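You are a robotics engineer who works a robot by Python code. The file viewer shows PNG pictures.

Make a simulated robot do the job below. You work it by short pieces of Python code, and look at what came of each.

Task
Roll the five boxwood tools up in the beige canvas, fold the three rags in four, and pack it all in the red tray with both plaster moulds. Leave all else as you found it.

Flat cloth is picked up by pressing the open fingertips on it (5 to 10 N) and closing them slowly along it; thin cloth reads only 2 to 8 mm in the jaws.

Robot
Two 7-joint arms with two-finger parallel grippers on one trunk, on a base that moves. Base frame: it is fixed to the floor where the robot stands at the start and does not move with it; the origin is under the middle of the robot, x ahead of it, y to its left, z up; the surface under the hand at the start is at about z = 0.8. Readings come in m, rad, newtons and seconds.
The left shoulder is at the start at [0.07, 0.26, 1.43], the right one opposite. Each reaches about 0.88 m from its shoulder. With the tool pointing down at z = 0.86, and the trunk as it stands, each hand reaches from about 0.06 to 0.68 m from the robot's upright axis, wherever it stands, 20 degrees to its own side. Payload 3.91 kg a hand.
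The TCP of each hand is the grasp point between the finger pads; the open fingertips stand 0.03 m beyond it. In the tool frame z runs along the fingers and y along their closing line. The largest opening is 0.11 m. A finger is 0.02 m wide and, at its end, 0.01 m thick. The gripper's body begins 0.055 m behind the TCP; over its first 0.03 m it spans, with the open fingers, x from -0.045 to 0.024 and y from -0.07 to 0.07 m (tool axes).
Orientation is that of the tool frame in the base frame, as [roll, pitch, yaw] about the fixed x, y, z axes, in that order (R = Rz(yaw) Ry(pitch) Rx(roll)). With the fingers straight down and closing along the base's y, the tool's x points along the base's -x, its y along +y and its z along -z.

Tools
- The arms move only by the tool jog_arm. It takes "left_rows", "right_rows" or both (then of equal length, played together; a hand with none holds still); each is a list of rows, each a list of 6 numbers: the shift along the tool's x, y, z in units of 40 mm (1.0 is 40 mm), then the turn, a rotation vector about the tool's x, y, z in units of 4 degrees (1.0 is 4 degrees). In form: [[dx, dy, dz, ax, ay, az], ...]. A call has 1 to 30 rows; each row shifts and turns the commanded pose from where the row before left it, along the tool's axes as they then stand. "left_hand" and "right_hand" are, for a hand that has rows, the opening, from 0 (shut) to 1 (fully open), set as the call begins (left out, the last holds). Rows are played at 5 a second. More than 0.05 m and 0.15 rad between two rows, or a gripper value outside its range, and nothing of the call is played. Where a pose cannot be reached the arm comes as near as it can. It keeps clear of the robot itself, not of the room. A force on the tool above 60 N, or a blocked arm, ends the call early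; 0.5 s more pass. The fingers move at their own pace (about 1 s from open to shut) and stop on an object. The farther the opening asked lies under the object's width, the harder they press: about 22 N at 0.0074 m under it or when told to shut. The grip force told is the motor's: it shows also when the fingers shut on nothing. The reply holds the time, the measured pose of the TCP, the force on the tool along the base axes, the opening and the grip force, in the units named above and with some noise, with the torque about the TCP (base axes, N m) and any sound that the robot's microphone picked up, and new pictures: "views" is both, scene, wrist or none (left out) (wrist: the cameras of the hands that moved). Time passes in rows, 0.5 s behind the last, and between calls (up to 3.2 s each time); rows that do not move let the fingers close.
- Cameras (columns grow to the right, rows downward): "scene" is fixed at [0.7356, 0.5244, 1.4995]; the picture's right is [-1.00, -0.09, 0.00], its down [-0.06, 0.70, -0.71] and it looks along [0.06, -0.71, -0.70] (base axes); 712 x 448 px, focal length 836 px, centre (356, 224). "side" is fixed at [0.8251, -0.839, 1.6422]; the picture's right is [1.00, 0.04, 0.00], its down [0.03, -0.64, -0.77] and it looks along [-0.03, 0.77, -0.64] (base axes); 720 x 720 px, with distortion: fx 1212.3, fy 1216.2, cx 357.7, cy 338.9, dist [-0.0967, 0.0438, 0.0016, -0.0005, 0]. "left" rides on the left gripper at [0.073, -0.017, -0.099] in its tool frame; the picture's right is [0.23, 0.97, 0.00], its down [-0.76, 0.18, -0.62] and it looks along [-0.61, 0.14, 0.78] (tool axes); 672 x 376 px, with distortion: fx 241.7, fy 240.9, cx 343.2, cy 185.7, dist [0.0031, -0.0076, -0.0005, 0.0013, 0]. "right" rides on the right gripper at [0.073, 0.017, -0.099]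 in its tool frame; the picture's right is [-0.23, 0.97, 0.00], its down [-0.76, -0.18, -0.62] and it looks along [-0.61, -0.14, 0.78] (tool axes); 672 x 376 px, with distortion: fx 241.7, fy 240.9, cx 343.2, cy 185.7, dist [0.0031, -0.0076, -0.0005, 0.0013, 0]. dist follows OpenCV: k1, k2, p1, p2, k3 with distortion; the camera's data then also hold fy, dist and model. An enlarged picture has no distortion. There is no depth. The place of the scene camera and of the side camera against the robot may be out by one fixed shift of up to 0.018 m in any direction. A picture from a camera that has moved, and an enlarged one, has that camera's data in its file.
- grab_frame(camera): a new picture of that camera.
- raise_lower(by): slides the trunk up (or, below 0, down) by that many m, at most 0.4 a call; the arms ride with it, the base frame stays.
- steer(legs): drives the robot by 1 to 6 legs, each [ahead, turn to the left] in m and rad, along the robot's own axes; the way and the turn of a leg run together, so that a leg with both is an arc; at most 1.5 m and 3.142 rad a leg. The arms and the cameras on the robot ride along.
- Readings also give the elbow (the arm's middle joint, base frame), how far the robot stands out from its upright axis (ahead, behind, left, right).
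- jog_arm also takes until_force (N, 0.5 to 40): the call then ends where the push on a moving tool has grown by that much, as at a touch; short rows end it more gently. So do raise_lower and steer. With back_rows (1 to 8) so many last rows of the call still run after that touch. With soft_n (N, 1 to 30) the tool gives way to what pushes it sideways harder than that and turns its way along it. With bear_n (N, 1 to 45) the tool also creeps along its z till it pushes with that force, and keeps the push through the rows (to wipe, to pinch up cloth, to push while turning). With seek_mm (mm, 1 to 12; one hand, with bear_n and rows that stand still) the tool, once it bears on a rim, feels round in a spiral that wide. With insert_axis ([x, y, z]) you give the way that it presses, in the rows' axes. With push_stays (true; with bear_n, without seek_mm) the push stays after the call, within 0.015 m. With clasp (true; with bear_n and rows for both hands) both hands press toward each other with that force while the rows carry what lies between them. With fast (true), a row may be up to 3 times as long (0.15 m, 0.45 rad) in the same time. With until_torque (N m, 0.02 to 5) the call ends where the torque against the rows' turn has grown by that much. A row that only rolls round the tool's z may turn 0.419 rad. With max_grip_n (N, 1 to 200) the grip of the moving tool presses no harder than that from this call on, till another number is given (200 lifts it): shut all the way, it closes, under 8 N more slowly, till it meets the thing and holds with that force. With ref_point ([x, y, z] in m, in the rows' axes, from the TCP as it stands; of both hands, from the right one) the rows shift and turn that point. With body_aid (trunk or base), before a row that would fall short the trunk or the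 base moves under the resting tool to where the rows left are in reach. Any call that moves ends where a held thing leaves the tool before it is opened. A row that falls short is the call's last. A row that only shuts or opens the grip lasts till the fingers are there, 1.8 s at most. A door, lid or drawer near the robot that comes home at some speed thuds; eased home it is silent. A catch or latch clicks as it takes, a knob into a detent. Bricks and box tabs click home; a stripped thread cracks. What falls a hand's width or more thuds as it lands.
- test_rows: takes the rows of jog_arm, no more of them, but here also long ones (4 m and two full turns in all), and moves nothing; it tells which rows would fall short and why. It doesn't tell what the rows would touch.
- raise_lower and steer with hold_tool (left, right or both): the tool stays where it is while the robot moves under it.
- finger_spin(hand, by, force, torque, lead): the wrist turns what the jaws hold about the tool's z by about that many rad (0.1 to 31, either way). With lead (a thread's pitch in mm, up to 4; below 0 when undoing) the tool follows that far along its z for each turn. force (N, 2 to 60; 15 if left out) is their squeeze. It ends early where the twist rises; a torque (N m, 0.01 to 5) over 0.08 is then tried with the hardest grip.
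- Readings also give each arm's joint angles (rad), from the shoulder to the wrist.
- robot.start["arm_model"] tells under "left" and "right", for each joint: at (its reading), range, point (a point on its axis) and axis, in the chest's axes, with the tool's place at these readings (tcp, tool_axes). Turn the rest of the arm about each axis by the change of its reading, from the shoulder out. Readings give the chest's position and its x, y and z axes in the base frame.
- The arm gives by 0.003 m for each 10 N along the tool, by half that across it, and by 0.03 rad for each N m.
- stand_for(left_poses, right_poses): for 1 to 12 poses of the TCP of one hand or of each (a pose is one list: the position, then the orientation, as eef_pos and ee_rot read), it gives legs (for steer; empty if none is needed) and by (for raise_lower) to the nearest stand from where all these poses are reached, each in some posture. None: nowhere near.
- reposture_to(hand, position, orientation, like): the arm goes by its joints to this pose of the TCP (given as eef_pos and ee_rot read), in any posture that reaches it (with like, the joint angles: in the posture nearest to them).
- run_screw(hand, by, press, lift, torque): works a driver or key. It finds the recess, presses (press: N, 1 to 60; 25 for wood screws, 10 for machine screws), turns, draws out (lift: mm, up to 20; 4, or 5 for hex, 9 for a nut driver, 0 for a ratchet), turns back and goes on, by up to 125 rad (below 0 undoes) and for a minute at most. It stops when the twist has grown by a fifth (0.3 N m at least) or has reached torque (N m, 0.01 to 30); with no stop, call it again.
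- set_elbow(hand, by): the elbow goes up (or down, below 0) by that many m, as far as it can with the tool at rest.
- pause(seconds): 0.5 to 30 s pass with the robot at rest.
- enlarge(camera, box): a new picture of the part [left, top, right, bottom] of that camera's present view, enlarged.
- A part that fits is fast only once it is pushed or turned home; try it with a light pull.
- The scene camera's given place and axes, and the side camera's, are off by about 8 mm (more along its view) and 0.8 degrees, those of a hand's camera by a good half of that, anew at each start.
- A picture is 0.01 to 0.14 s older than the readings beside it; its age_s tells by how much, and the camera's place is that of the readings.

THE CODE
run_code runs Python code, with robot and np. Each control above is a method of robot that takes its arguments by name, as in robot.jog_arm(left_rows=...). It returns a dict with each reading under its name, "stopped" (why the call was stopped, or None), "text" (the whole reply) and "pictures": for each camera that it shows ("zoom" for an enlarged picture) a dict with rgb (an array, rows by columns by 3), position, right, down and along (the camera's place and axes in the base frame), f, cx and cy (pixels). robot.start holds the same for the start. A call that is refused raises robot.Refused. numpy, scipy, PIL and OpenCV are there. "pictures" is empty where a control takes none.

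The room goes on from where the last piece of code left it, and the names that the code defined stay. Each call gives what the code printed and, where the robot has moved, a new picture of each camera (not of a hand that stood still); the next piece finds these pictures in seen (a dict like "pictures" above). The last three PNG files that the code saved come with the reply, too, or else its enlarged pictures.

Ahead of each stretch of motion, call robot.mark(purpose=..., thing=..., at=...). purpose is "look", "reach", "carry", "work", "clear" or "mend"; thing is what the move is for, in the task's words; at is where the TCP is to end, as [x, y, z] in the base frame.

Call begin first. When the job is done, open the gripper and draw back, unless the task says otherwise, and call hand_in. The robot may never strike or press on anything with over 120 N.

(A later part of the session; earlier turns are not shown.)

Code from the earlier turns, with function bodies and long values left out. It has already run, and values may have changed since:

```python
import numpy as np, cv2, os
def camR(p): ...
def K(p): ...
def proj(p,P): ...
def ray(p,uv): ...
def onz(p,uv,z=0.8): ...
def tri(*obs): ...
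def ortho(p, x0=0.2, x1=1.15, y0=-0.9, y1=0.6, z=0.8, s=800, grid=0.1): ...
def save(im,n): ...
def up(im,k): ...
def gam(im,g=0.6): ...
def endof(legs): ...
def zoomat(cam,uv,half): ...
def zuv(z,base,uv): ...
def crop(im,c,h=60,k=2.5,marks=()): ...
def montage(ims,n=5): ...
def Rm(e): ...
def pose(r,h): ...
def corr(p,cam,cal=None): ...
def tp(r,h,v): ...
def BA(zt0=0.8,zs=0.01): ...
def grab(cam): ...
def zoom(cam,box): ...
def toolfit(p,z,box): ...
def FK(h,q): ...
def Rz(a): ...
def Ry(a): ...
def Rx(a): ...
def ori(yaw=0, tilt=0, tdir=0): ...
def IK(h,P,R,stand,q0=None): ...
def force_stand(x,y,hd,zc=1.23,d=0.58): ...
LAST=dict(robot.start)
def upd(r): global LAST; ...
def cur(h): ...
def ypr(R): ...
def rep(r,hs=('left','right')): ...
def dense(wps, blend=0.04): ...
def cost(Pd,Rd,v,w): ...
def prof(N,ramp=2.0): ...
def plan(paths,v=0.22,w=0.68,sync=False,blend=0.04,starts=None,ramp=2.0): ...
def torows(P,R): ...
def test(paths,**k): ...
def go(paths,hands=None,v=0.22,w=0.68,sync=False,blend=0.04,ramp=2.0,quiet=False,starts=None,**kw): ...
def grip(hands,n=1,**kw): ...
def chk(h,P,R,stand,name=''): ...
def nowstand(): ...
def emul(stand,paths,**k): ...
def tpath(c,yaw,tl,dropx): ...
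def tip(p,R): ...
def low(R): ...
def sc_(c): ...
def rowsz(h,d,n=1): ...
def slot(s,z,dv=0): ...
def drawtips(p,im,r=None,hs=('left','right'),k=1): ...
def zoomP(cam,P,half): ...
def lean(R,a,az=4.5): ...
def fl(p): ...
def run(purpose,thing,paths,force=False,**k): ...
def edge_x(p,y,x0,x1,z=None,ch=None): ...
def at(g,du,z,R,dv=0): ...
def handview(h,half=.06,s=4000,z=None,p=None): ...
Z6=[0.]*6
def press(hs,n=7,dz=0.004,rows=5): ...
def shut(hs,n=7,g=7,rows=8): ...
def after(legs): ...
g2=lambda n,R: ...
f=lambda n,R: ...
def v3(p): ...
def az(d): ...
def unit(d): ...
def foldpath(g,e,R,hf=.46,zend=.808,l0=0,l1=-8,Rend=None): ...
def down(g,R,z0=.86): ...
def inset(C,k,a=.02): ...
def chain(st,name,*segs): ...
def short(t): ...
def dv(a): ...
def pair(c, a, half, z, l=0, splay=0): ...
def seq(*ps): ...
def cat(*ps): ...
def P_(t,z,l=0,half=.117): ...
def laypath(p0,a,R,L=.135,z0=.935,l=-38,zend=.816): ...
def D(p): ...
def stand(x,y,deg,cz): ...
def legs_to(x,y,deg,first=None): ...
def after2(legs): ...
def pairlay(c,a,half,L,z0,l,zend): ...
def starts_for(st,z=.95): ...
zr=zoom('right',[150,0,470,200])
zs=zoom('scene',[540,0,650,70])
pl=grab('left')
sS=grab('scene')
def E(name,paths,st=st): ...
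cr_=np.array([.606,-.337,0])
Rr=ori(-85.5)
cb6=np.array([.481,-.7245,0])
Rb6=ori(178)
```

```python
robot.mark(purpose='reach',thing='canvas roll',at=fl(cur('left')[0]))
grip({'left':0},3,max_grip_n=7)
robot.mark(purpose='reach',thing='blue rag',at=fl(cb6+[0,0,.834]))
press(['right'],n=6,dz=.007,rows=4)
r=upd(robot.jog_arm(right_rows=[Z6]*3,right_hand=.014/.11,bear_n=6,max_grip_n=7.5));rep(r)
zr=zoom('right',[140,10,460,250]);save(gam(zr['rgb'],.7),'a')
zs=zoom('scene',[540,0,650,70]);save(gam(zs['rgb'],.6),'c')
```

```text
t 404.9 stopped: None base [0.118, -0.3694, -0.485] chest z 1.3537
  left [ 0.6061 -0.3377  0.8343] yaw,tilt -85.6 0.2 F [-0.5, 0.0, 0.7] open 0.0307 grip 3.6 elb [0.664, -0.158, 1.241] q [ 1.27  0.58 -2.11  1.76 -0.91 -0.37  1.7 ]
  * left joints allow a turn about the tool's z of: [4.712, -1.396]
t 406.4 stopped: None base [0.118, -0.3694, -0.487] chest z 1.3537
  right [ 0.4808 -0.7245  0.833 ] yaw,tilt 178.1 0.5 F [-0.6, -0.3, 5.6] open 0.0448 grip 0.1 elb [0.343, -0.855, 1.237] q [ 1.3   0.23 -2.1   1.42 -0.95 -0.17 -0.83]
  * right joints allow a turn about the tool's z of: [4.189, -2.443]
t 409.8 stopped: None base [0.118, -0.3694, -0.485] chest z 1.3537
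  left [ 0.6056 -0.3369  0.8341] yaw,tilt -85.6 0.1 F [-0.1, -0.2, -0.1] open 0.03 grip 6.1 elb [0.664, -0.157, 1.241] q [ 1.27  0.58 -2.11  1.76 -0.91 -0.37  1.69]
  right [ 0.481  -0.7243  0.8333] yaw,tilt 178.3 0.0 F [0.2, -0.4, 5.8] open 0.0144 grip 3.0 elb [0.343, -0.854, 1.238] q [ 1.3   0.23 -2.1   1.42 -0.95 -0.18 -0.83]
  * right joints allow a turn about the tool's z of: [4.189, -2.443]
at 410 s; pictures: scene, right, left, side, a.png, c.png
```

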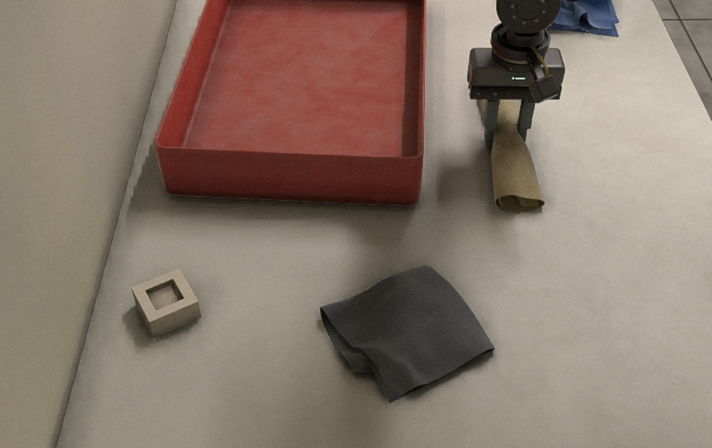

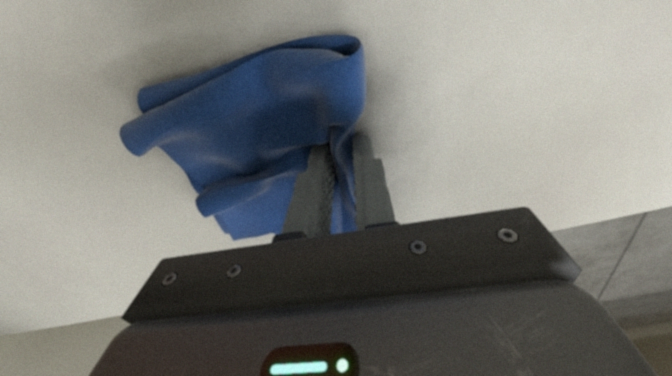

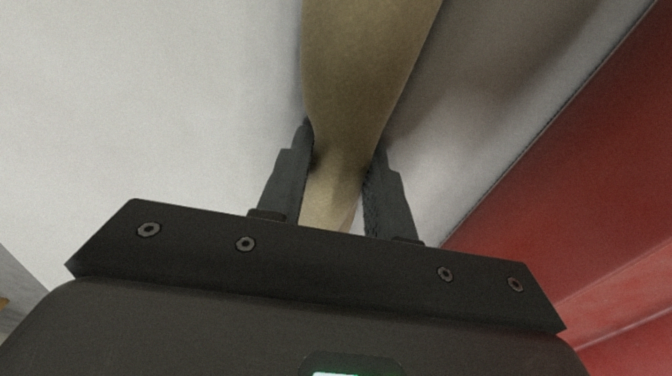

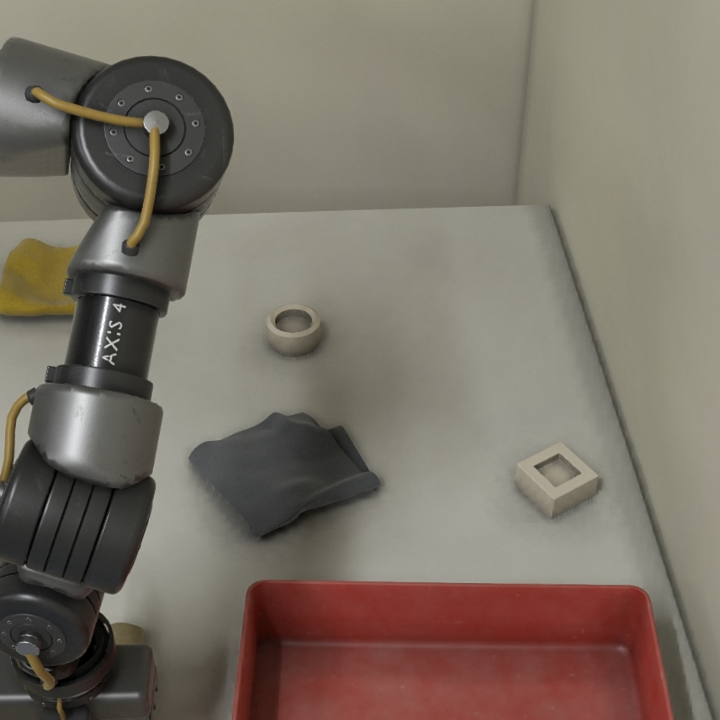

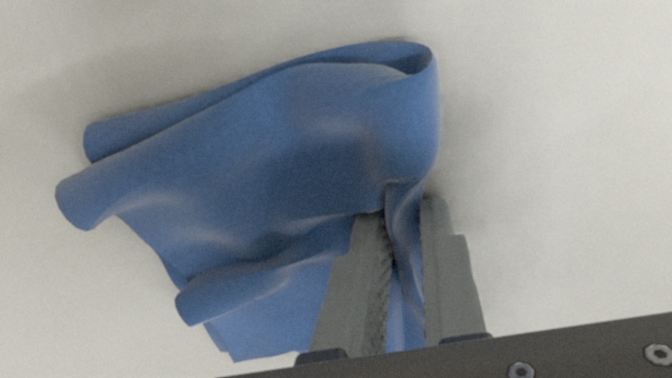

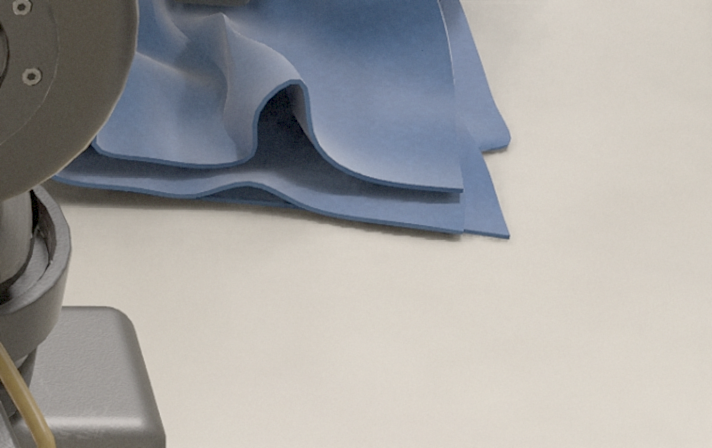

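```python
r=upd(robot.jog_arm(right_rows=rowsz('right',[0,0,.002])+[Z6]*3,right_hand=0.,max_grip_n=18));rep(r,['right'])
assert LAST['right_opening']>.0035
run('carry','canvas roll',{'left':[tip(cr_+[0,0,.86],Rr),tip(cr_+[0.0,-.02,.965],Rr)],'right':[tip(cb6+[0,.004,.85],Rb6),tip(cb6+[0,.01,.92],ori(175)),tip([.50,-.70,1.0],ori(120))]},hands={'left':0},v=.15,max_grip_n=11)
zr=zoom('right',[200,0,500,230]);save(gam(zr['rgb'],.7),'a')
zs=zoom('scene',[440,0,660,140]);save(gam(zs['rgb'],.6),'c')
```

```text
t 410.7 stopped: None base [0.118, -0.3694, -0.485] chest z 1.3537
  right [ 0.4808 -0.7247  0.8339] yaw,tilt 178.3 0.2 F [-0.3, -0.8, 3.2] open 0.003 grip 21.7 elb [0.343, -0.854, 1.238] q [ 1.3   0.23 -2.1   1.42 -0.96 -0.18 -0.83]
  * right joints allow a turn about the tool's z of: [4.189, -2.443]
Traceback (most recent call last):
  File "code155", line 2, in <module>
    assert LAST['right_opening']>.0035
           ^^^^^^^^^^^^^^^^^^^^^^^^^^^
AssertionError
at 411 s; pictures: scene, right, side
```

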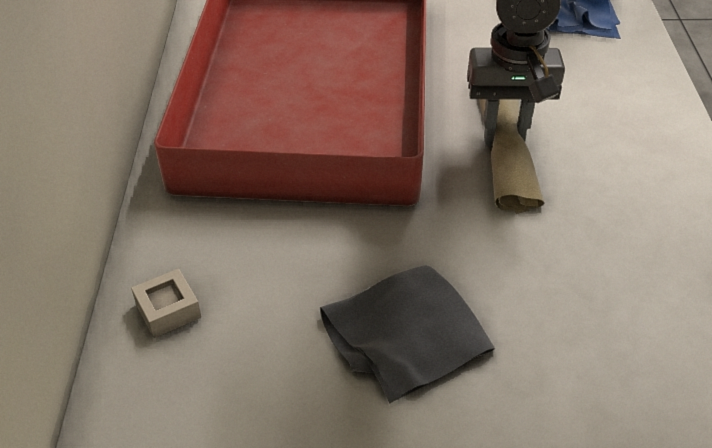

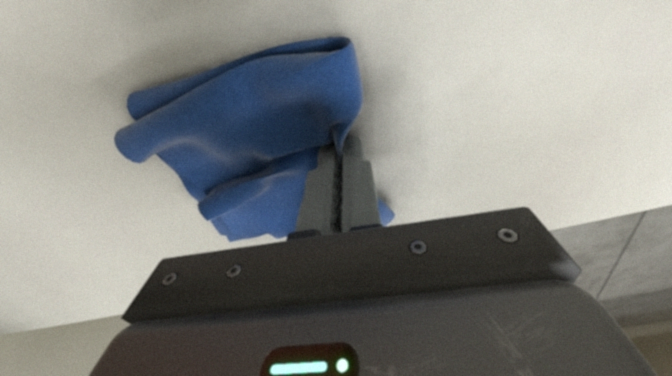

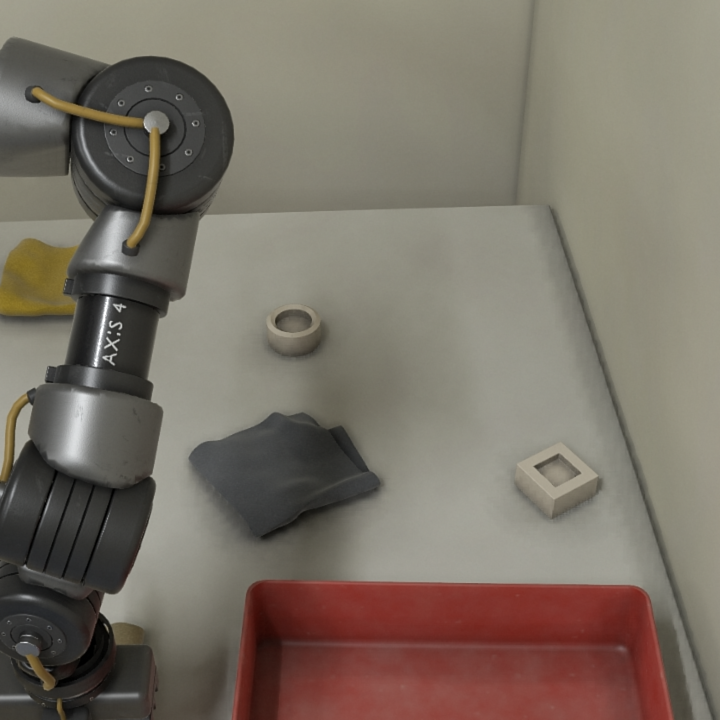

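```python
zs=zoom('scene',[540,0,650,70]);save(gam(zs['rgb'],.6),'c')
zr=zoom('right',[260,60,440,240]);save(gam(zr['rgb'],.6),'a')
```

```text
at 411 s; pictures: c.png, a.png
```

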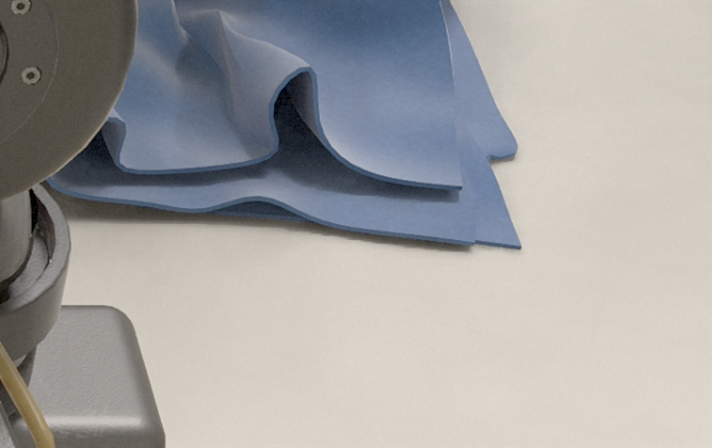

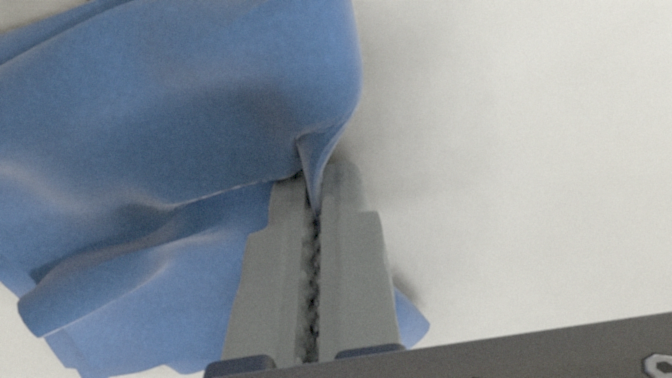

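```python
run('carry','canvas roll',{'left':[tip(cr_+[0,0,.865],Rr)],'right':[tip(cb6+[0,.008,.865],Rb6)]},hands={'left':0},v=.12,max_grip_n=11)
zr=zoom('right',[150,0,470,240]);save(gam(zr['rgb'],.7),'a')
zs=zoom('scene',[540,0,650,70]);save(gam(zs['rgb'],.6),'c')
```

```text
test 5 rows: every row is in reach
t 412.2 stopped: None base [0.118, -0.3694, -0.485] chest z 1.3537
  left [ 0.6059 -0.3368  0.8949] yaw,tilt -85.6 0.1 F [0.1, -0.2, -0.8] open 0.0292 grip 9.9 elb [0.673, -0.145, 1.279] q [ 1.38  0.62 -2.07  1.92 -1.04 -0.34  1.81]
  right [ 0.481  -0.7163  0.8938] yaw,tilt 177.8 0.2 F [0.0, 0.0, 0.1] open 0.0033 grip 11.4 elb [0.346, -0.867, 1.277] q [ 1.4   0.26 -2.04  1.59 -1.07 -0.17 -0.7 ]
  * left joints allow a turn about the tool's z of: [4.887, -1.222] | right joints allow a turn about the tool's z of: [3.84, -2.443]
at 414 s; pictures: scene, right, left, side, a.png, c.png
```

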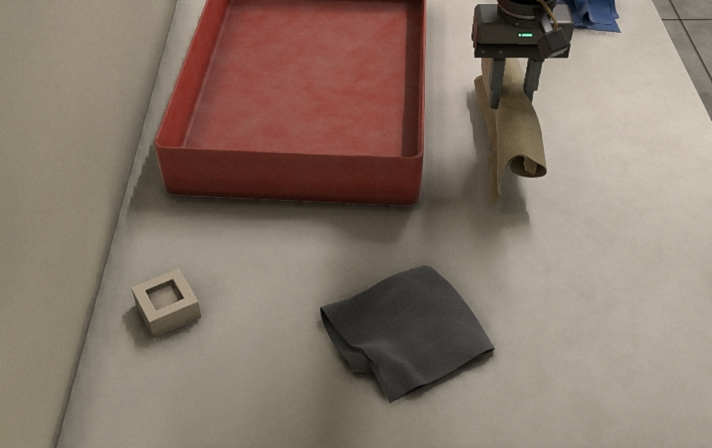

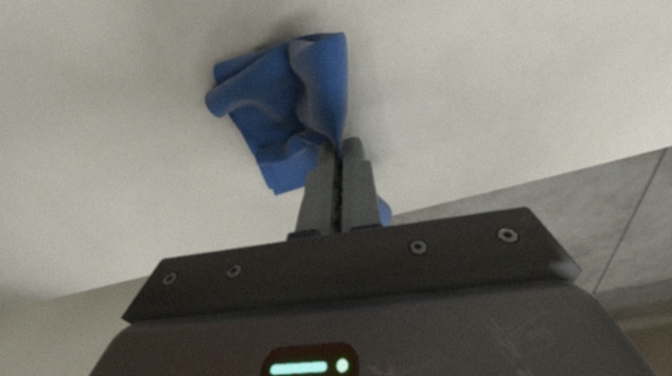

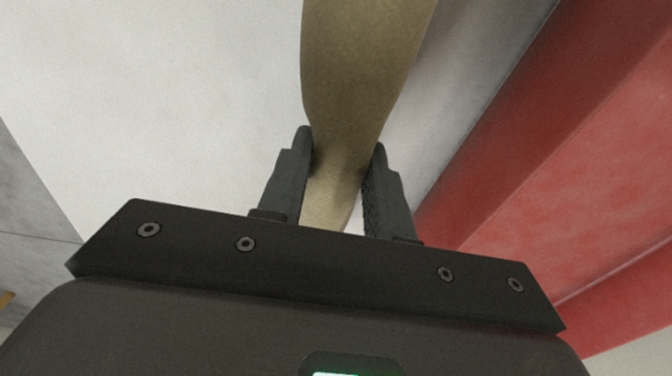

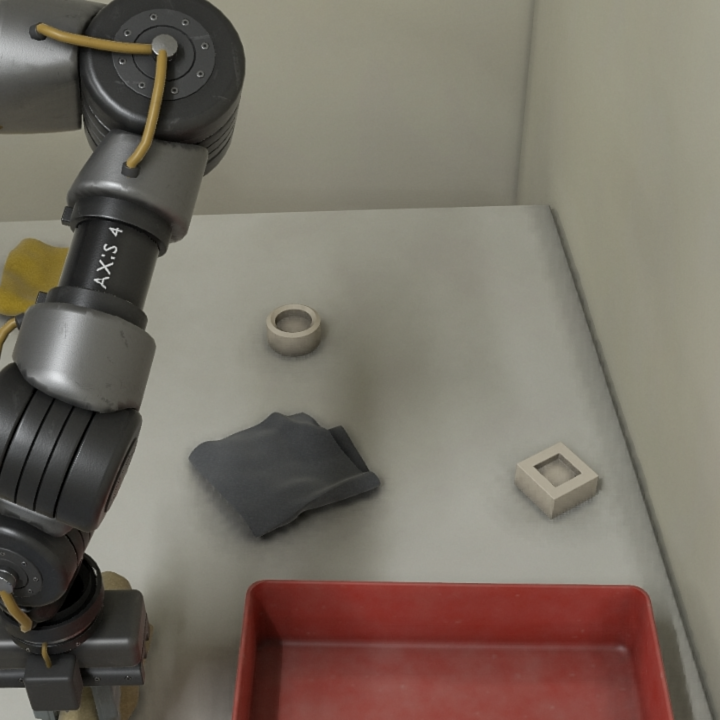

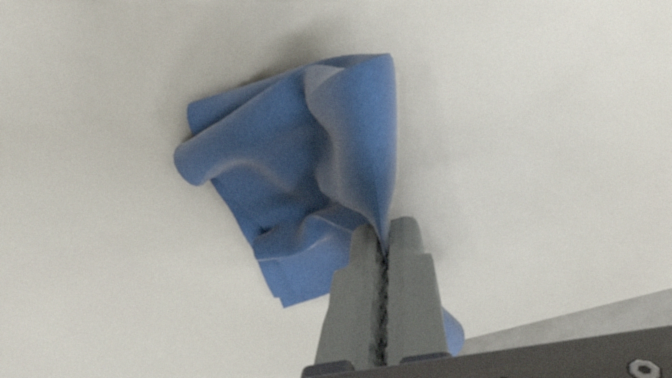

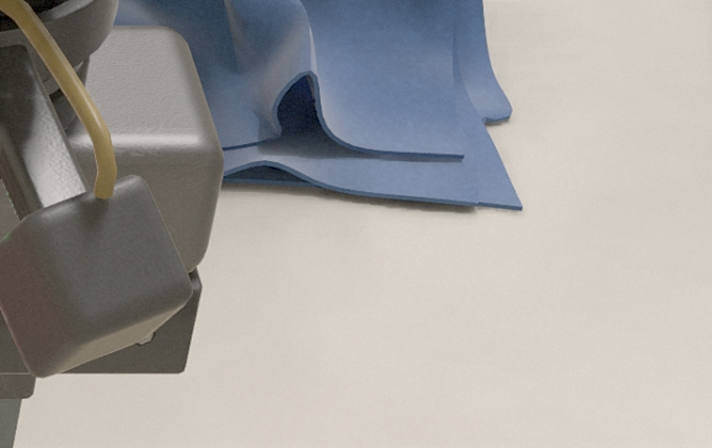

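```python
legs=[[0.04,0.72],[0.145,-0.495]];st=after2(legs);print(st)
run('carry','canvas roll',{'left':[tip(cr_+[0,0,.92],Rr),tip([.64,-.40,.975],ori(-98))],'right':[tip(cb6+[0,.02,.93],Rb6),tip([.49,-.76,1.02],ori(110)),tip([.52,-.85,1.02],ori(-10))]},v=.17,w=.68)
zr=zoom('right',[200,0,500,230]);save(gam(zr['rgb'],.7),'a')
robot.mark(purpose='carry',thing='canvas roll',at=[.85,-.3,1.0])
r=upd(robot.steer(legs=legs));rep(r)
zs=zoom('scene',[230,0,470,150]);save(gam(zs['rgb'],.6),'c')
```

```text
(np.float64(0.30061727327915116), np.float64(-0.37789420238717414), np.float64(-15.154648823279427), 1.3537)
test 28 rows: every row is in reach
t 419.5 stopped: None base [0.118, -0.3694, -0.485] chest z 1.3526
  left [ 0.6402 -0.3998  1.0046] yaw,tilt -98.0 0.2 F [-0.2, -0.1, -0.7] open 0.0292 grip 9.6 elb [0.682, -0.187, 1.36] q [ 1.63  0.53 -1.98  1.91 -1.19 -0.08  1.71]
  right [ 0.5201 -0.8503  1.0505] yaw,tilt -9.9 0.2 F [0.1, 0.0, -0.4] open 0.0033 grip 11.1 elb [0.305, -0.918, 1.393] q [ 1.72  0.44 -2.    1.49 -1.21  0.17  2.3 ]
  * left joints allow a turn about the tool's z of: [4.712, -1.222] | right joints allow a turn about the tool's z of: [0.698, -5.411]
t 435.9 stopped: None base [0.3027, -0.3774, -0.258] chest z 1.3526
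  left [ 0.8139 -0.2869  1.005 ] yaw,tilt -84.9 0.3 F [0.1, 0.0, -0.5] open 0.0292 grip 9.2 elb [0.807, -0.07, 1.36] q [ 1.63  0.53 -1.98  1.92 -1.19 -0.08  1.71]
  right [ 0.7988 -0.7531  1.051 ] yaw,tilt 3.3 0.1 F [0.2, -0.1, 0.2] open 0.0033 grip 11.7 elb [0.605, -0.869, 1.392] q [ 1.72  0.44 -2.    1.49 -1.21  0.17  2.3 ]
at 437 s; pictures: scene, right, left, side, a.png, c.png
```

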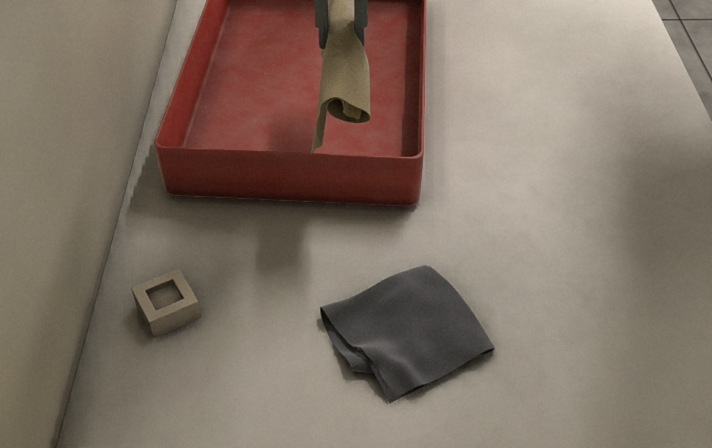

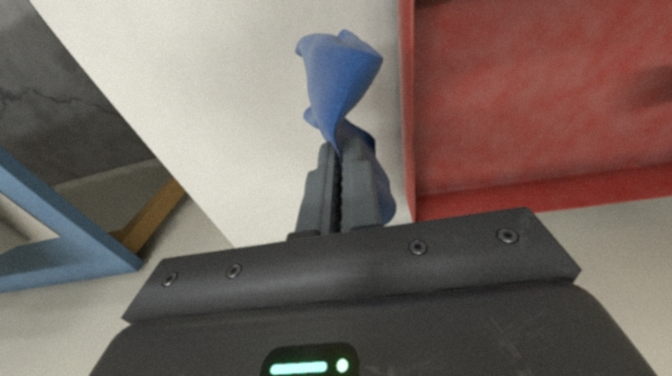

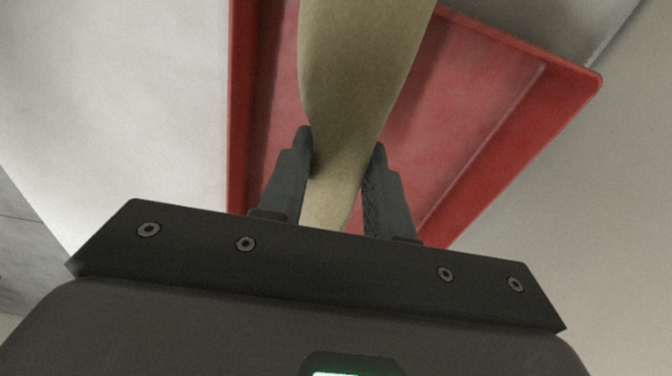

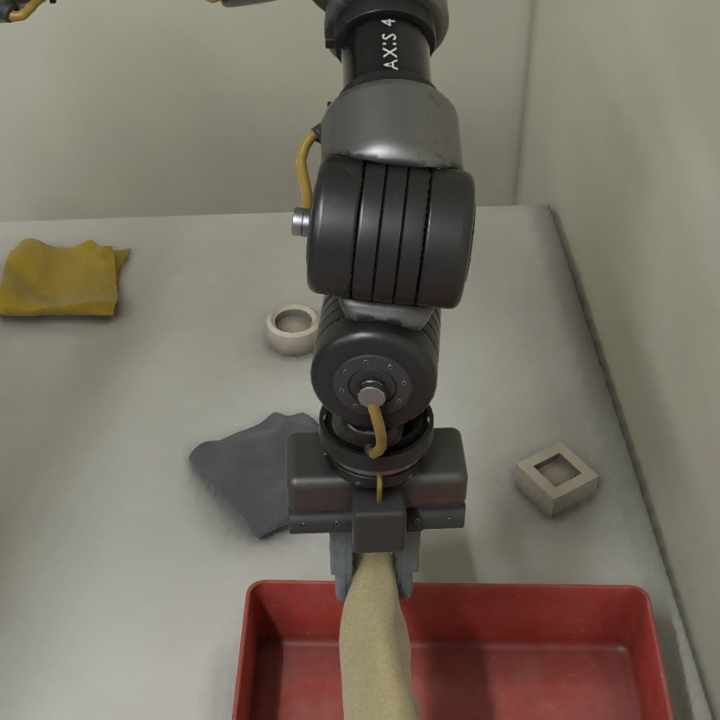

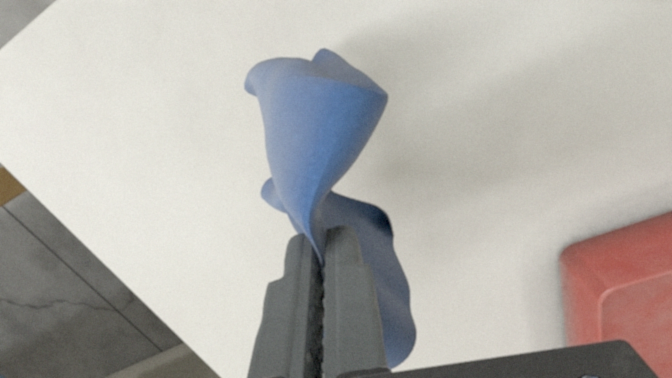

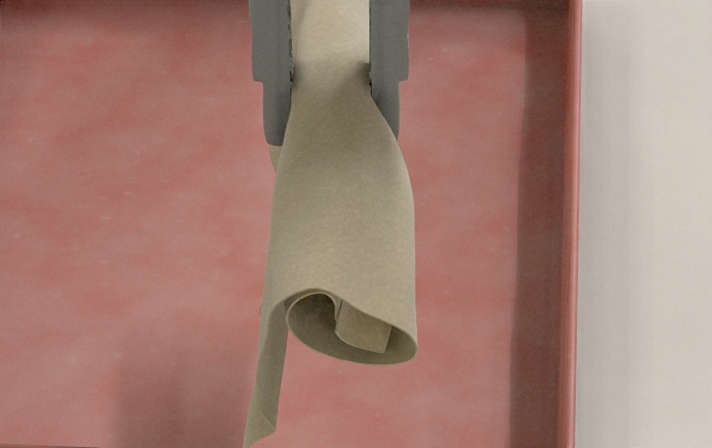

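```python
Rt=ori(-88.7)
path=[tip([.85,-.42,.955],lean(Rt,3,1)),tip([.872,-.46,.90],lean(Rt,6,1)),tip([.88,-.46,.846],lean(Rt,8,1)),tip([.918,-.46,.828],lean(Rt,9,1)),tip([.948,-.46,.817],lean(Rt,10,1)),tip([.968,-.46,.813],lean(Rt,10,1))]
run('carry','canvas roll',{'left':path},v=.14,blend=.025)
zs=zoom('scene',[170,0,370,130]);save(gam(zs['rgb'],.6),'c')
```

```text
test 15 rows: every row is in reach
t 443.1 stopped: None base [0.3027, -0.3775, -0.256] chest z 1.353
  left [ 0.9612 -0.4604  0.8425] yaw,tilt -88.3 10.1 F [-0.3, -0.2, -0.7] open 0.0292 grip 9.4 elb [0.72, -0.342, 1.199] q [ 1.2  -0.27 -2.51  0.29 -0.8   0.44  1.28]
  * left joints allow a turn about the tool's z of: [0.0, 0.0]
at 444 s; pictures: scene, left, side, c.png
```

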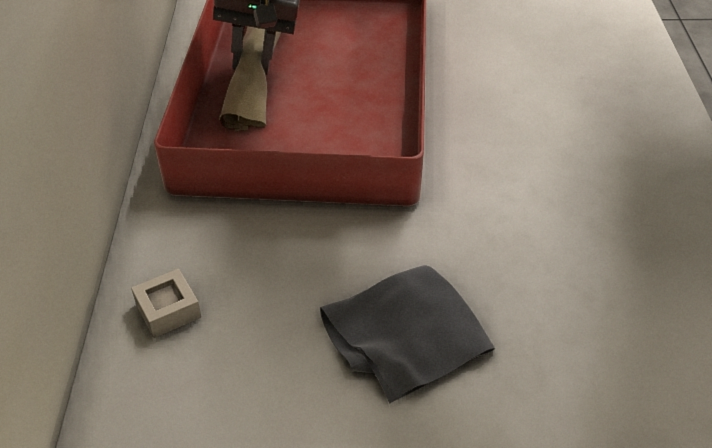

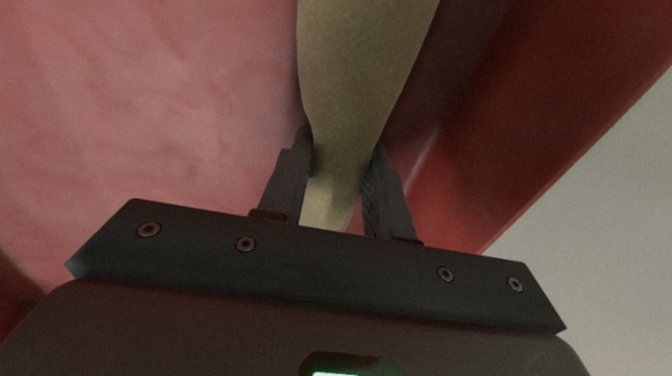

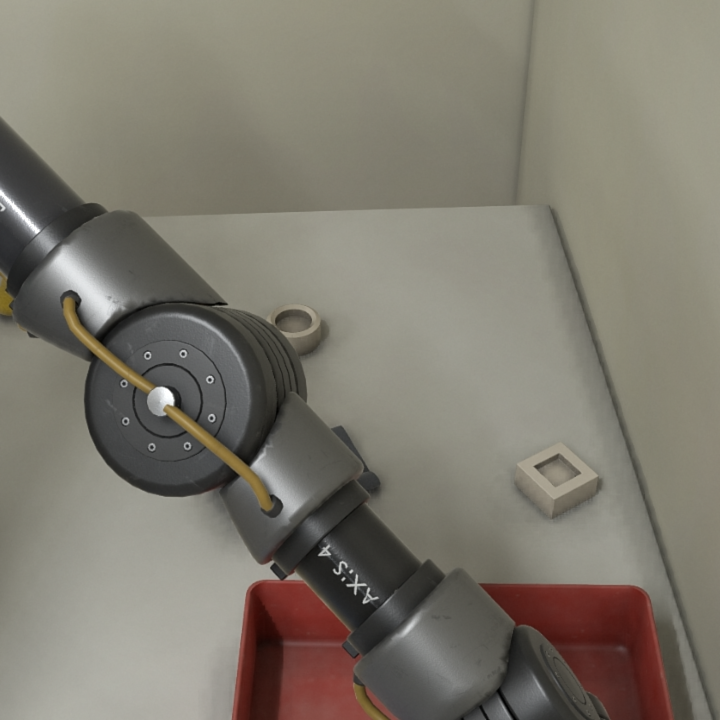

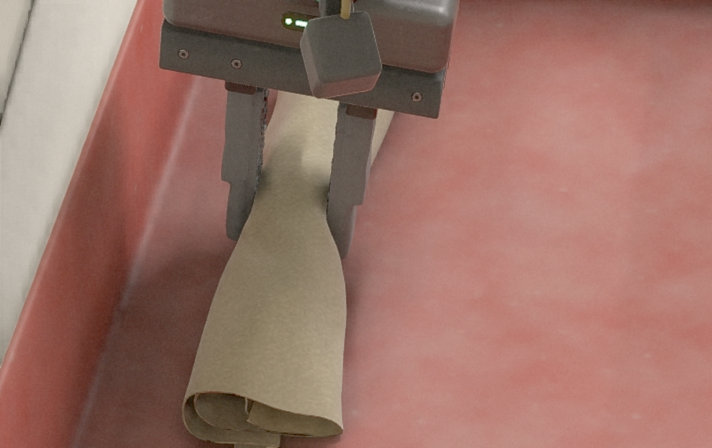

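```python
run('carry','canvas roll',{'left':[tip([.9665,-.459,.8095],lean(Rt,11,1))]},v=.05,until_force=3)
robot.mark(purpose='clear',thing='canvas roll',at=[.94,-.45,.96])
grip({'left':.056},2)
zs=zoom('scene',[170,0,370,130]);save(gam(zs['rgb'],.6),'c')
```

```text
test 2 rows: every row is in reach
t 444.9 stopped: None base [0.3027, -0.3775, -0.256] chest z 1.3527
  left [ 0.9619 -0.4596  0.8396] yaw,tilt -89.0 10.8 F [-0.1, -0.2, 1.6] open 0.0292 grip 9.7 elb [0.72, -0.341, 1.199] q [ 1.2  -0.27 -2.57  0.31 -0.77  0.45  1.33]
  * left joints allow a turn about the tool's z of: [4.189, -1.745]
t 445.9 stopped: None base [0.3027, -0.3775, -0.256] chest z 1.3526
  left [ 0.9624 -0.4592  0.8404] yaw,tilt -88.9 10.6 F [-0.4, 0.2, 4.6] open 0.0559 grip 0.1 elb [0.719, -0.341, 1.198] q [ 1.2  -0.27 -2.58  0.3  -0.76  0.46  1.33]
  * left joints allow a turn about the tool's z of: [4.189, -1.745]
at 446 s; pictures: scene, left, side, c.png
```

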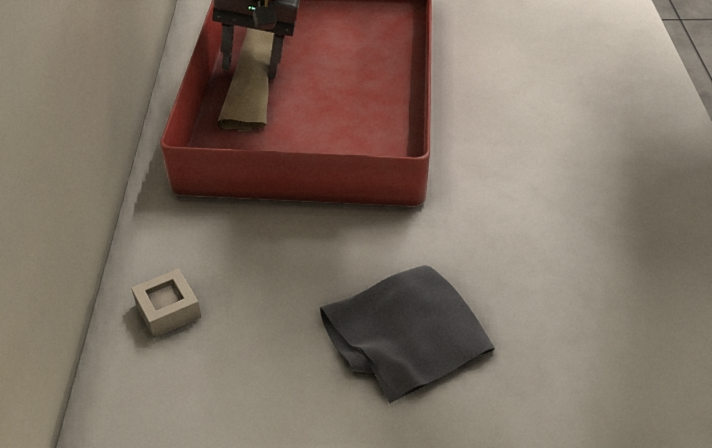

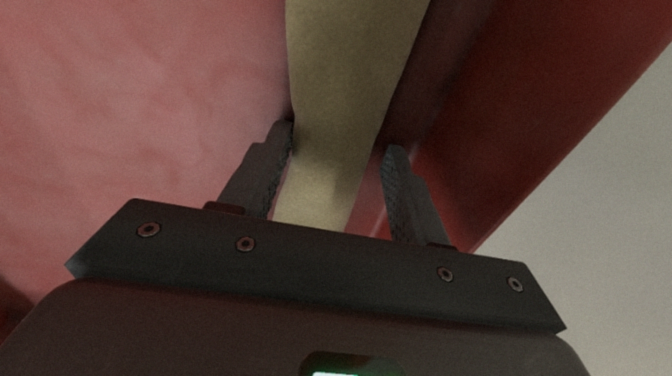

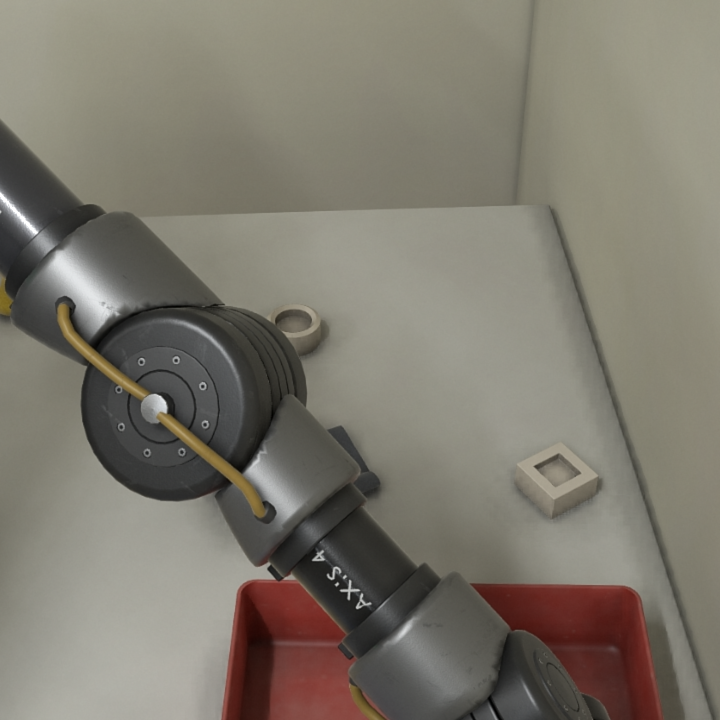

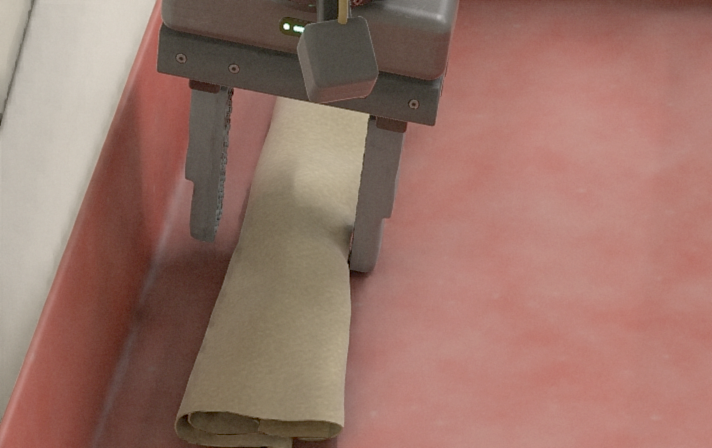

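```python
P,R=cur('left')
path=[(P+[0,0,.012],R),(P+[-.008,0,.06],R),tip([.93,-.43,.94],lean(Rt,6,1)),tip([.70,-.05,.96],ori(-125)),tip([.47,.225,.93],ori(-176))]
run('reach','yellow rag',{'left':path},v=.25)
sS=grab('scene');sD=grab('side');pr=grab('right');pl=grab('left')
save(gam(montage([ortho(p,.68,1.06,-.80,-.16,.881,1000,.04) for p in (sS,pr)],1),.7),'a')
save(gam(ortho(pl,.34,.56,.16,.40,.808,2800,.02),.7),'b')
save(gam(zoom('scene',[170,0,370,150])['rgb'],.6),'c')
```

```text
test 21 rows: every row is in reach
t 450.6 stopped: None base [0.3027, -0.3775, -0.256] chest z 1.3531
  left [0.4714 0.2265 0.9556] yaw,tilt -176.4 0.1 F [-0.3, -0.3, 0.3] open 0.0562 grip 0.0 elb [0.285, 0.205, 1.363] q [ 1.46  2.3  -2.14  1.97 -0.94 -0.17 -1.65]
  * left joints allow a turn about the tool's z of: [1.396, -4.712]
at 451 s; pictures: scene, left, side, a.png, b.png, c.png
```

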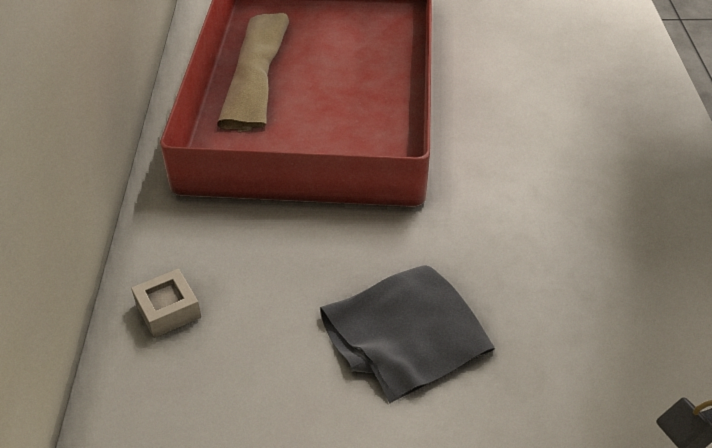

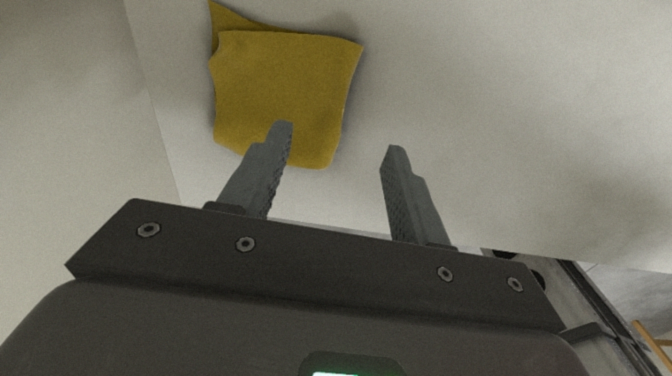

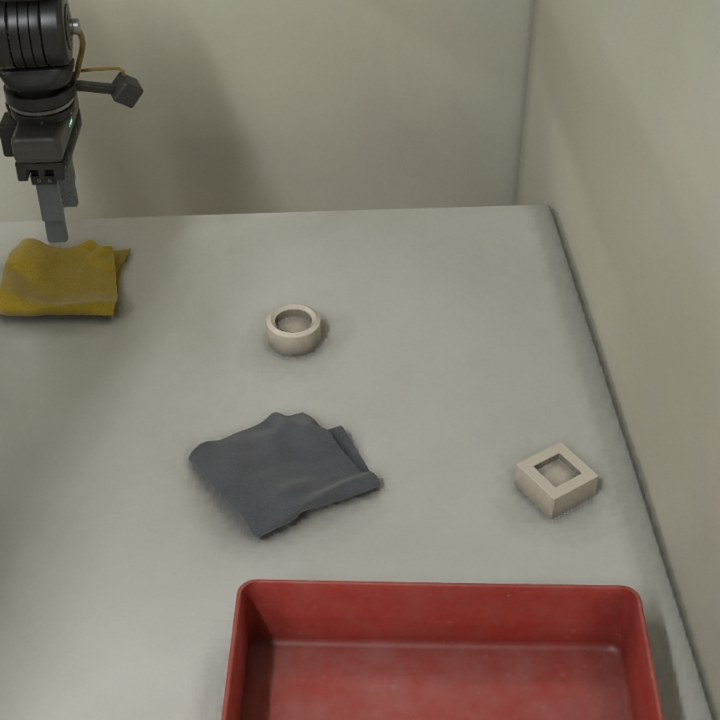

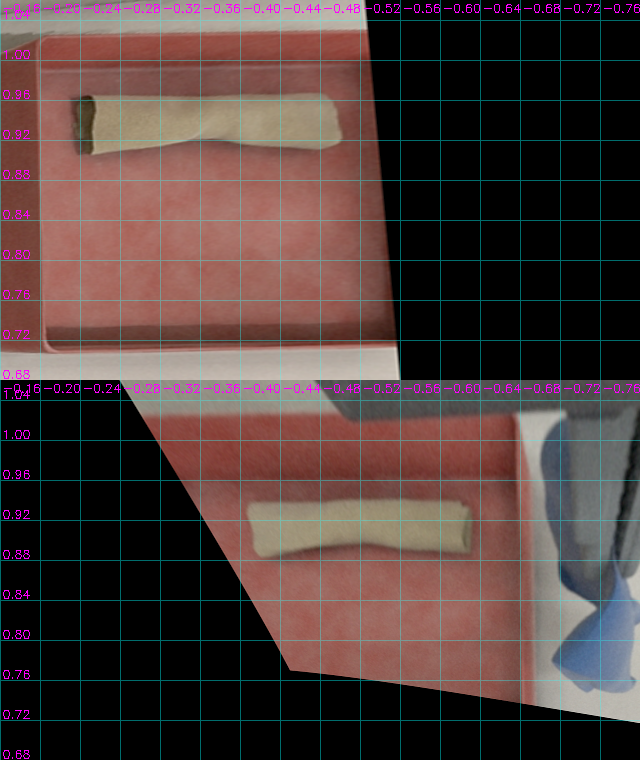

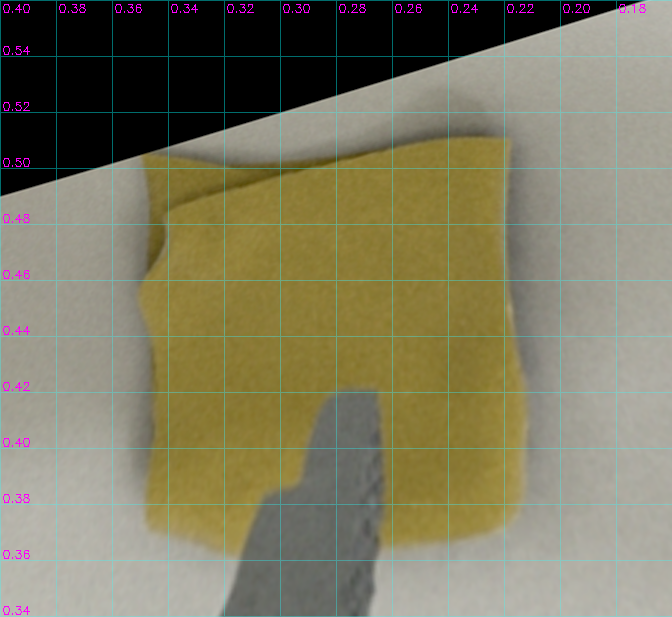

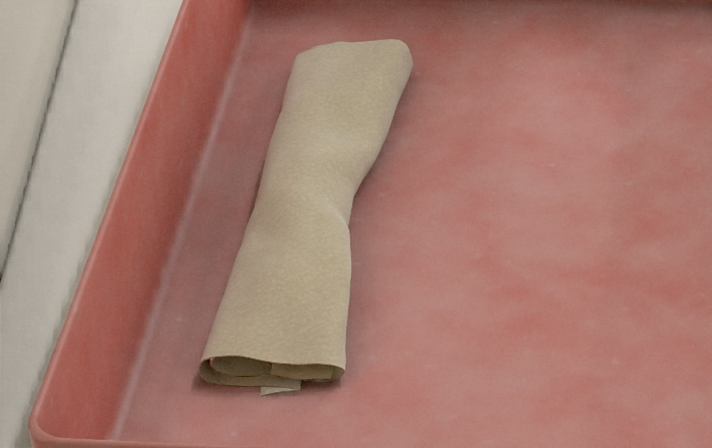

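```python
def brush(p0,a,R,zend=.819,L=.128,lmax=25):
    # p0: point on the rim; a: way in
    p0=v3(p0);d=dv(a)
    W=[(-.06,.94,5),(-.035,.918,12),(0,.905,18),(.045,.873,lmax),(.085,.836,lmax),(.105,zend+.004,lmax),(L,zend,lmax)]
    return [tip(p0+s*d+[0,0,z],lean(R,-min(l,lmax),a)) for s,z,l in W]
path=brush([.808,-.683],91.3,ori(1.3))
run('carry','blue rag',{'right':path},v=.12,blend=.02)
save(gam(zoom('scene',[280,0,440,100])['rgb'],.6),'c')
zr=zoom('right',[120,0,440,240]);save(gam(zr['rgb'],.6),'a')
```

```text
test 15 rows: every row is in reach
t 456.6 stopped: None base [0.3027, -0.3775, -0.256] chest z 1.3527
  right [ 0.8044 -0.5444  0.847 ] yaw,tilt 1.3 25.1 F [0.3, 0.0, 0.2] open 0.0033 grip 11.6 elb [0.587, -0.611, 1.107] q [ 0.76 -0.24 -0.73  0.7  -1.14 -1.64  1.53]
  * right joints allow a turn about the tool's z of: [3.142, -5.061]
at 457 s; pictures: scene, right, side, c.png, a.png
```

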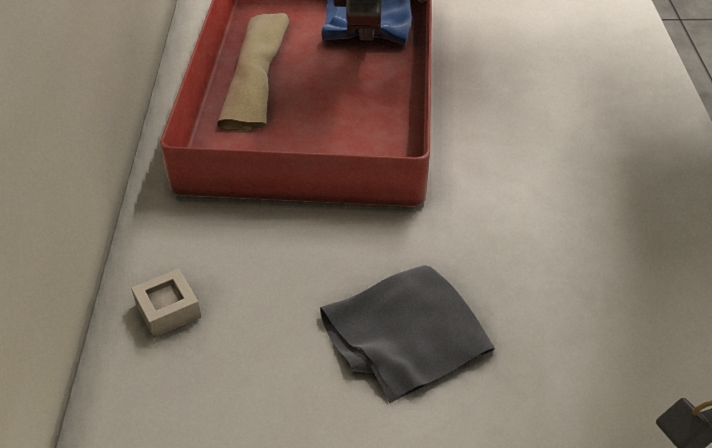

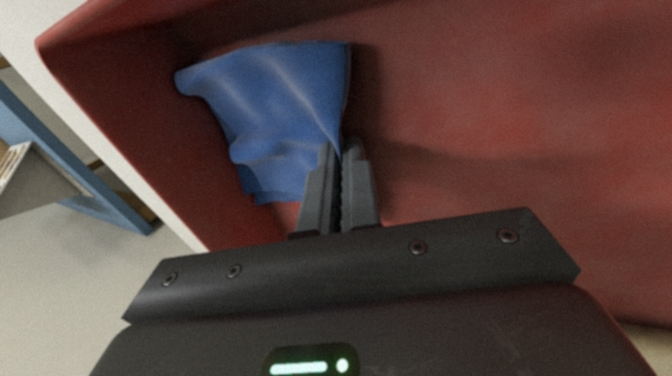

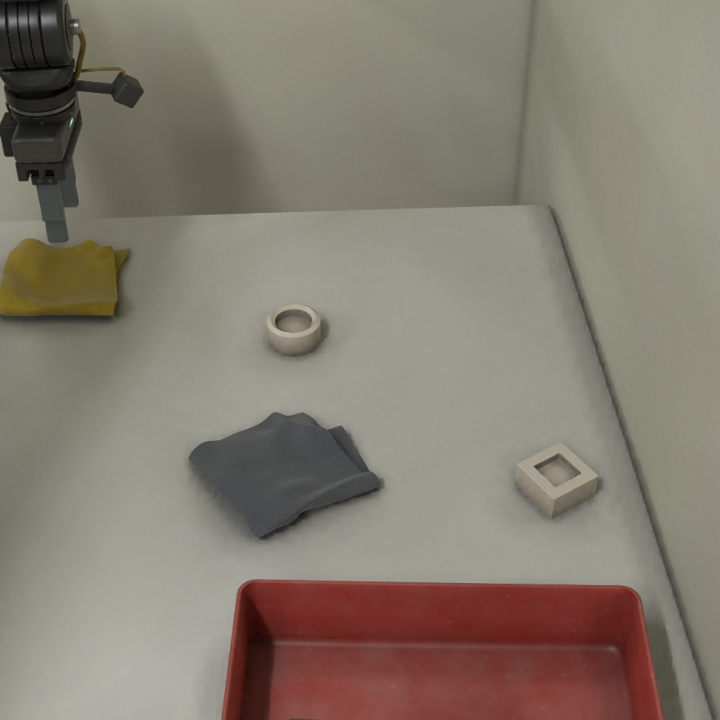

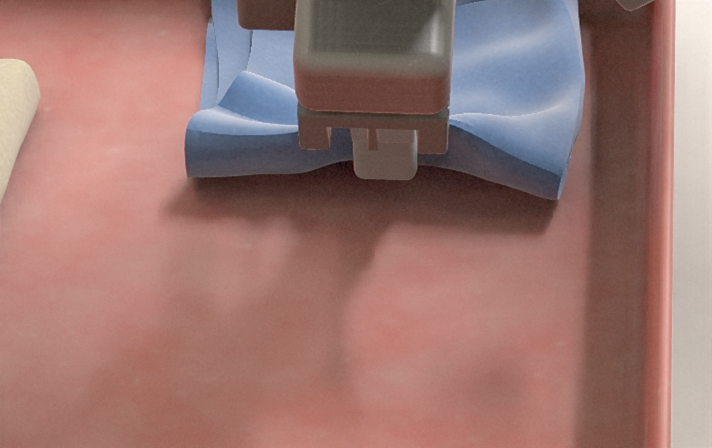

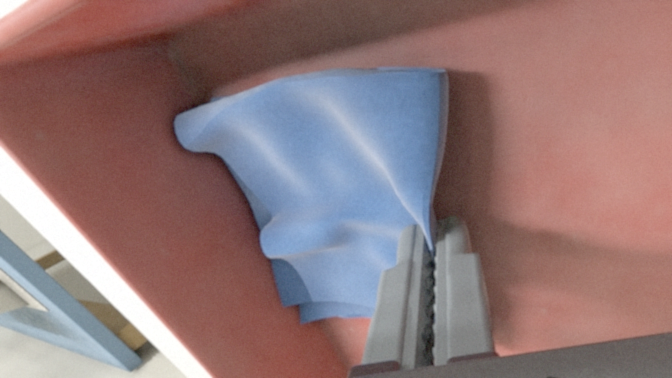

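```python
P,R=cur('right')
robot.mark(purpose='clear',thing='blue rag',at=[.76,-.62,.99])
grip({'right':.026},1)
run('clear','blue rag',{'right':[(P-R[:,2]*.025+dv(91)*.014,R),(P-R[:,2]*.06+dv(91)*.016,R),tip([.79,-.55,.925],lean(ori(3),-8,91)),tip([.765,-.62,.96],ori(8))]},v=.18)
save(gam(zoom('scene',[280,0,440,100])['rgb'],.6),'c')
pr=grab('right')
save(gam(ortho(pr,.70,.94,-.72,-.48,.812,2800,.02),.6),'b')
zr=zoom('right',[230,0,470,230]);save(gam(zr['rgb'],.6),'a')
```

```text
t 457.3 stopped: None base [0.3027, -0.3775, -0.256] chest z 1.3527
  right [ 0.8045 -0.5444  0.8468] yaw,tilt 1.3 25.1 F [0.2, 0.3, -0.2] open 0.0263 grip 0.1 elb [0.587, -0.611, 1.107] q [ 0.76 -0.24 -0.73  0.7  -1.14 -1.64  1.53]
  * right joints allow a turn about the tool's z of: [3.142, -5.061]
test 9 rows: right hand would fall short: row 5, 6, 7, 8, 9 (row 5: joint 6 at its end (1 is at the shoulder); short by 0.008 m and 0.035 rad; another posture of the arm reaches the last pose; with body_aid the robot looks for a place from which the rows are in reach)
Traceback (most recent call last):
  File "code163", line 4, in <module>
    run('clear','blue rag',{'right':[(P-R[:,2]*.025+dv(91)*.014,R),(P-R[:,2]*.06+dv(91)*.016,R),tip([.79,-.55,.925],lean(ori(3),-8,91)),tip([.765,-.62,.96],ori(8))]},v=.18)
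    ~~~^^^^^^^^^^^^^^^^^^^^^^^^^^^^^^^^^^^^^^^^^^^^^^^^^^^^^^^^^^^^^^^^^^^^^^^^^^^^^^^^^^^^^^^^^^^^^^^^^^^^^^^^^^^^^^^^^^^^^^^^^^^^^^^^^^^^^^^^^^^^^^^^^^^^^^^^^^^^^^^^^^^^^
  File "code27", line 4, in run
    if 'every row' not in t and not force: raise RuntimeError('not in reach')
                                           ^^^^^^^^^^^^^^^^^^^^^^^^^^^^^^^^^^
RuntimeError: not in reach
at 457 s; pictures: scene, right, side
```

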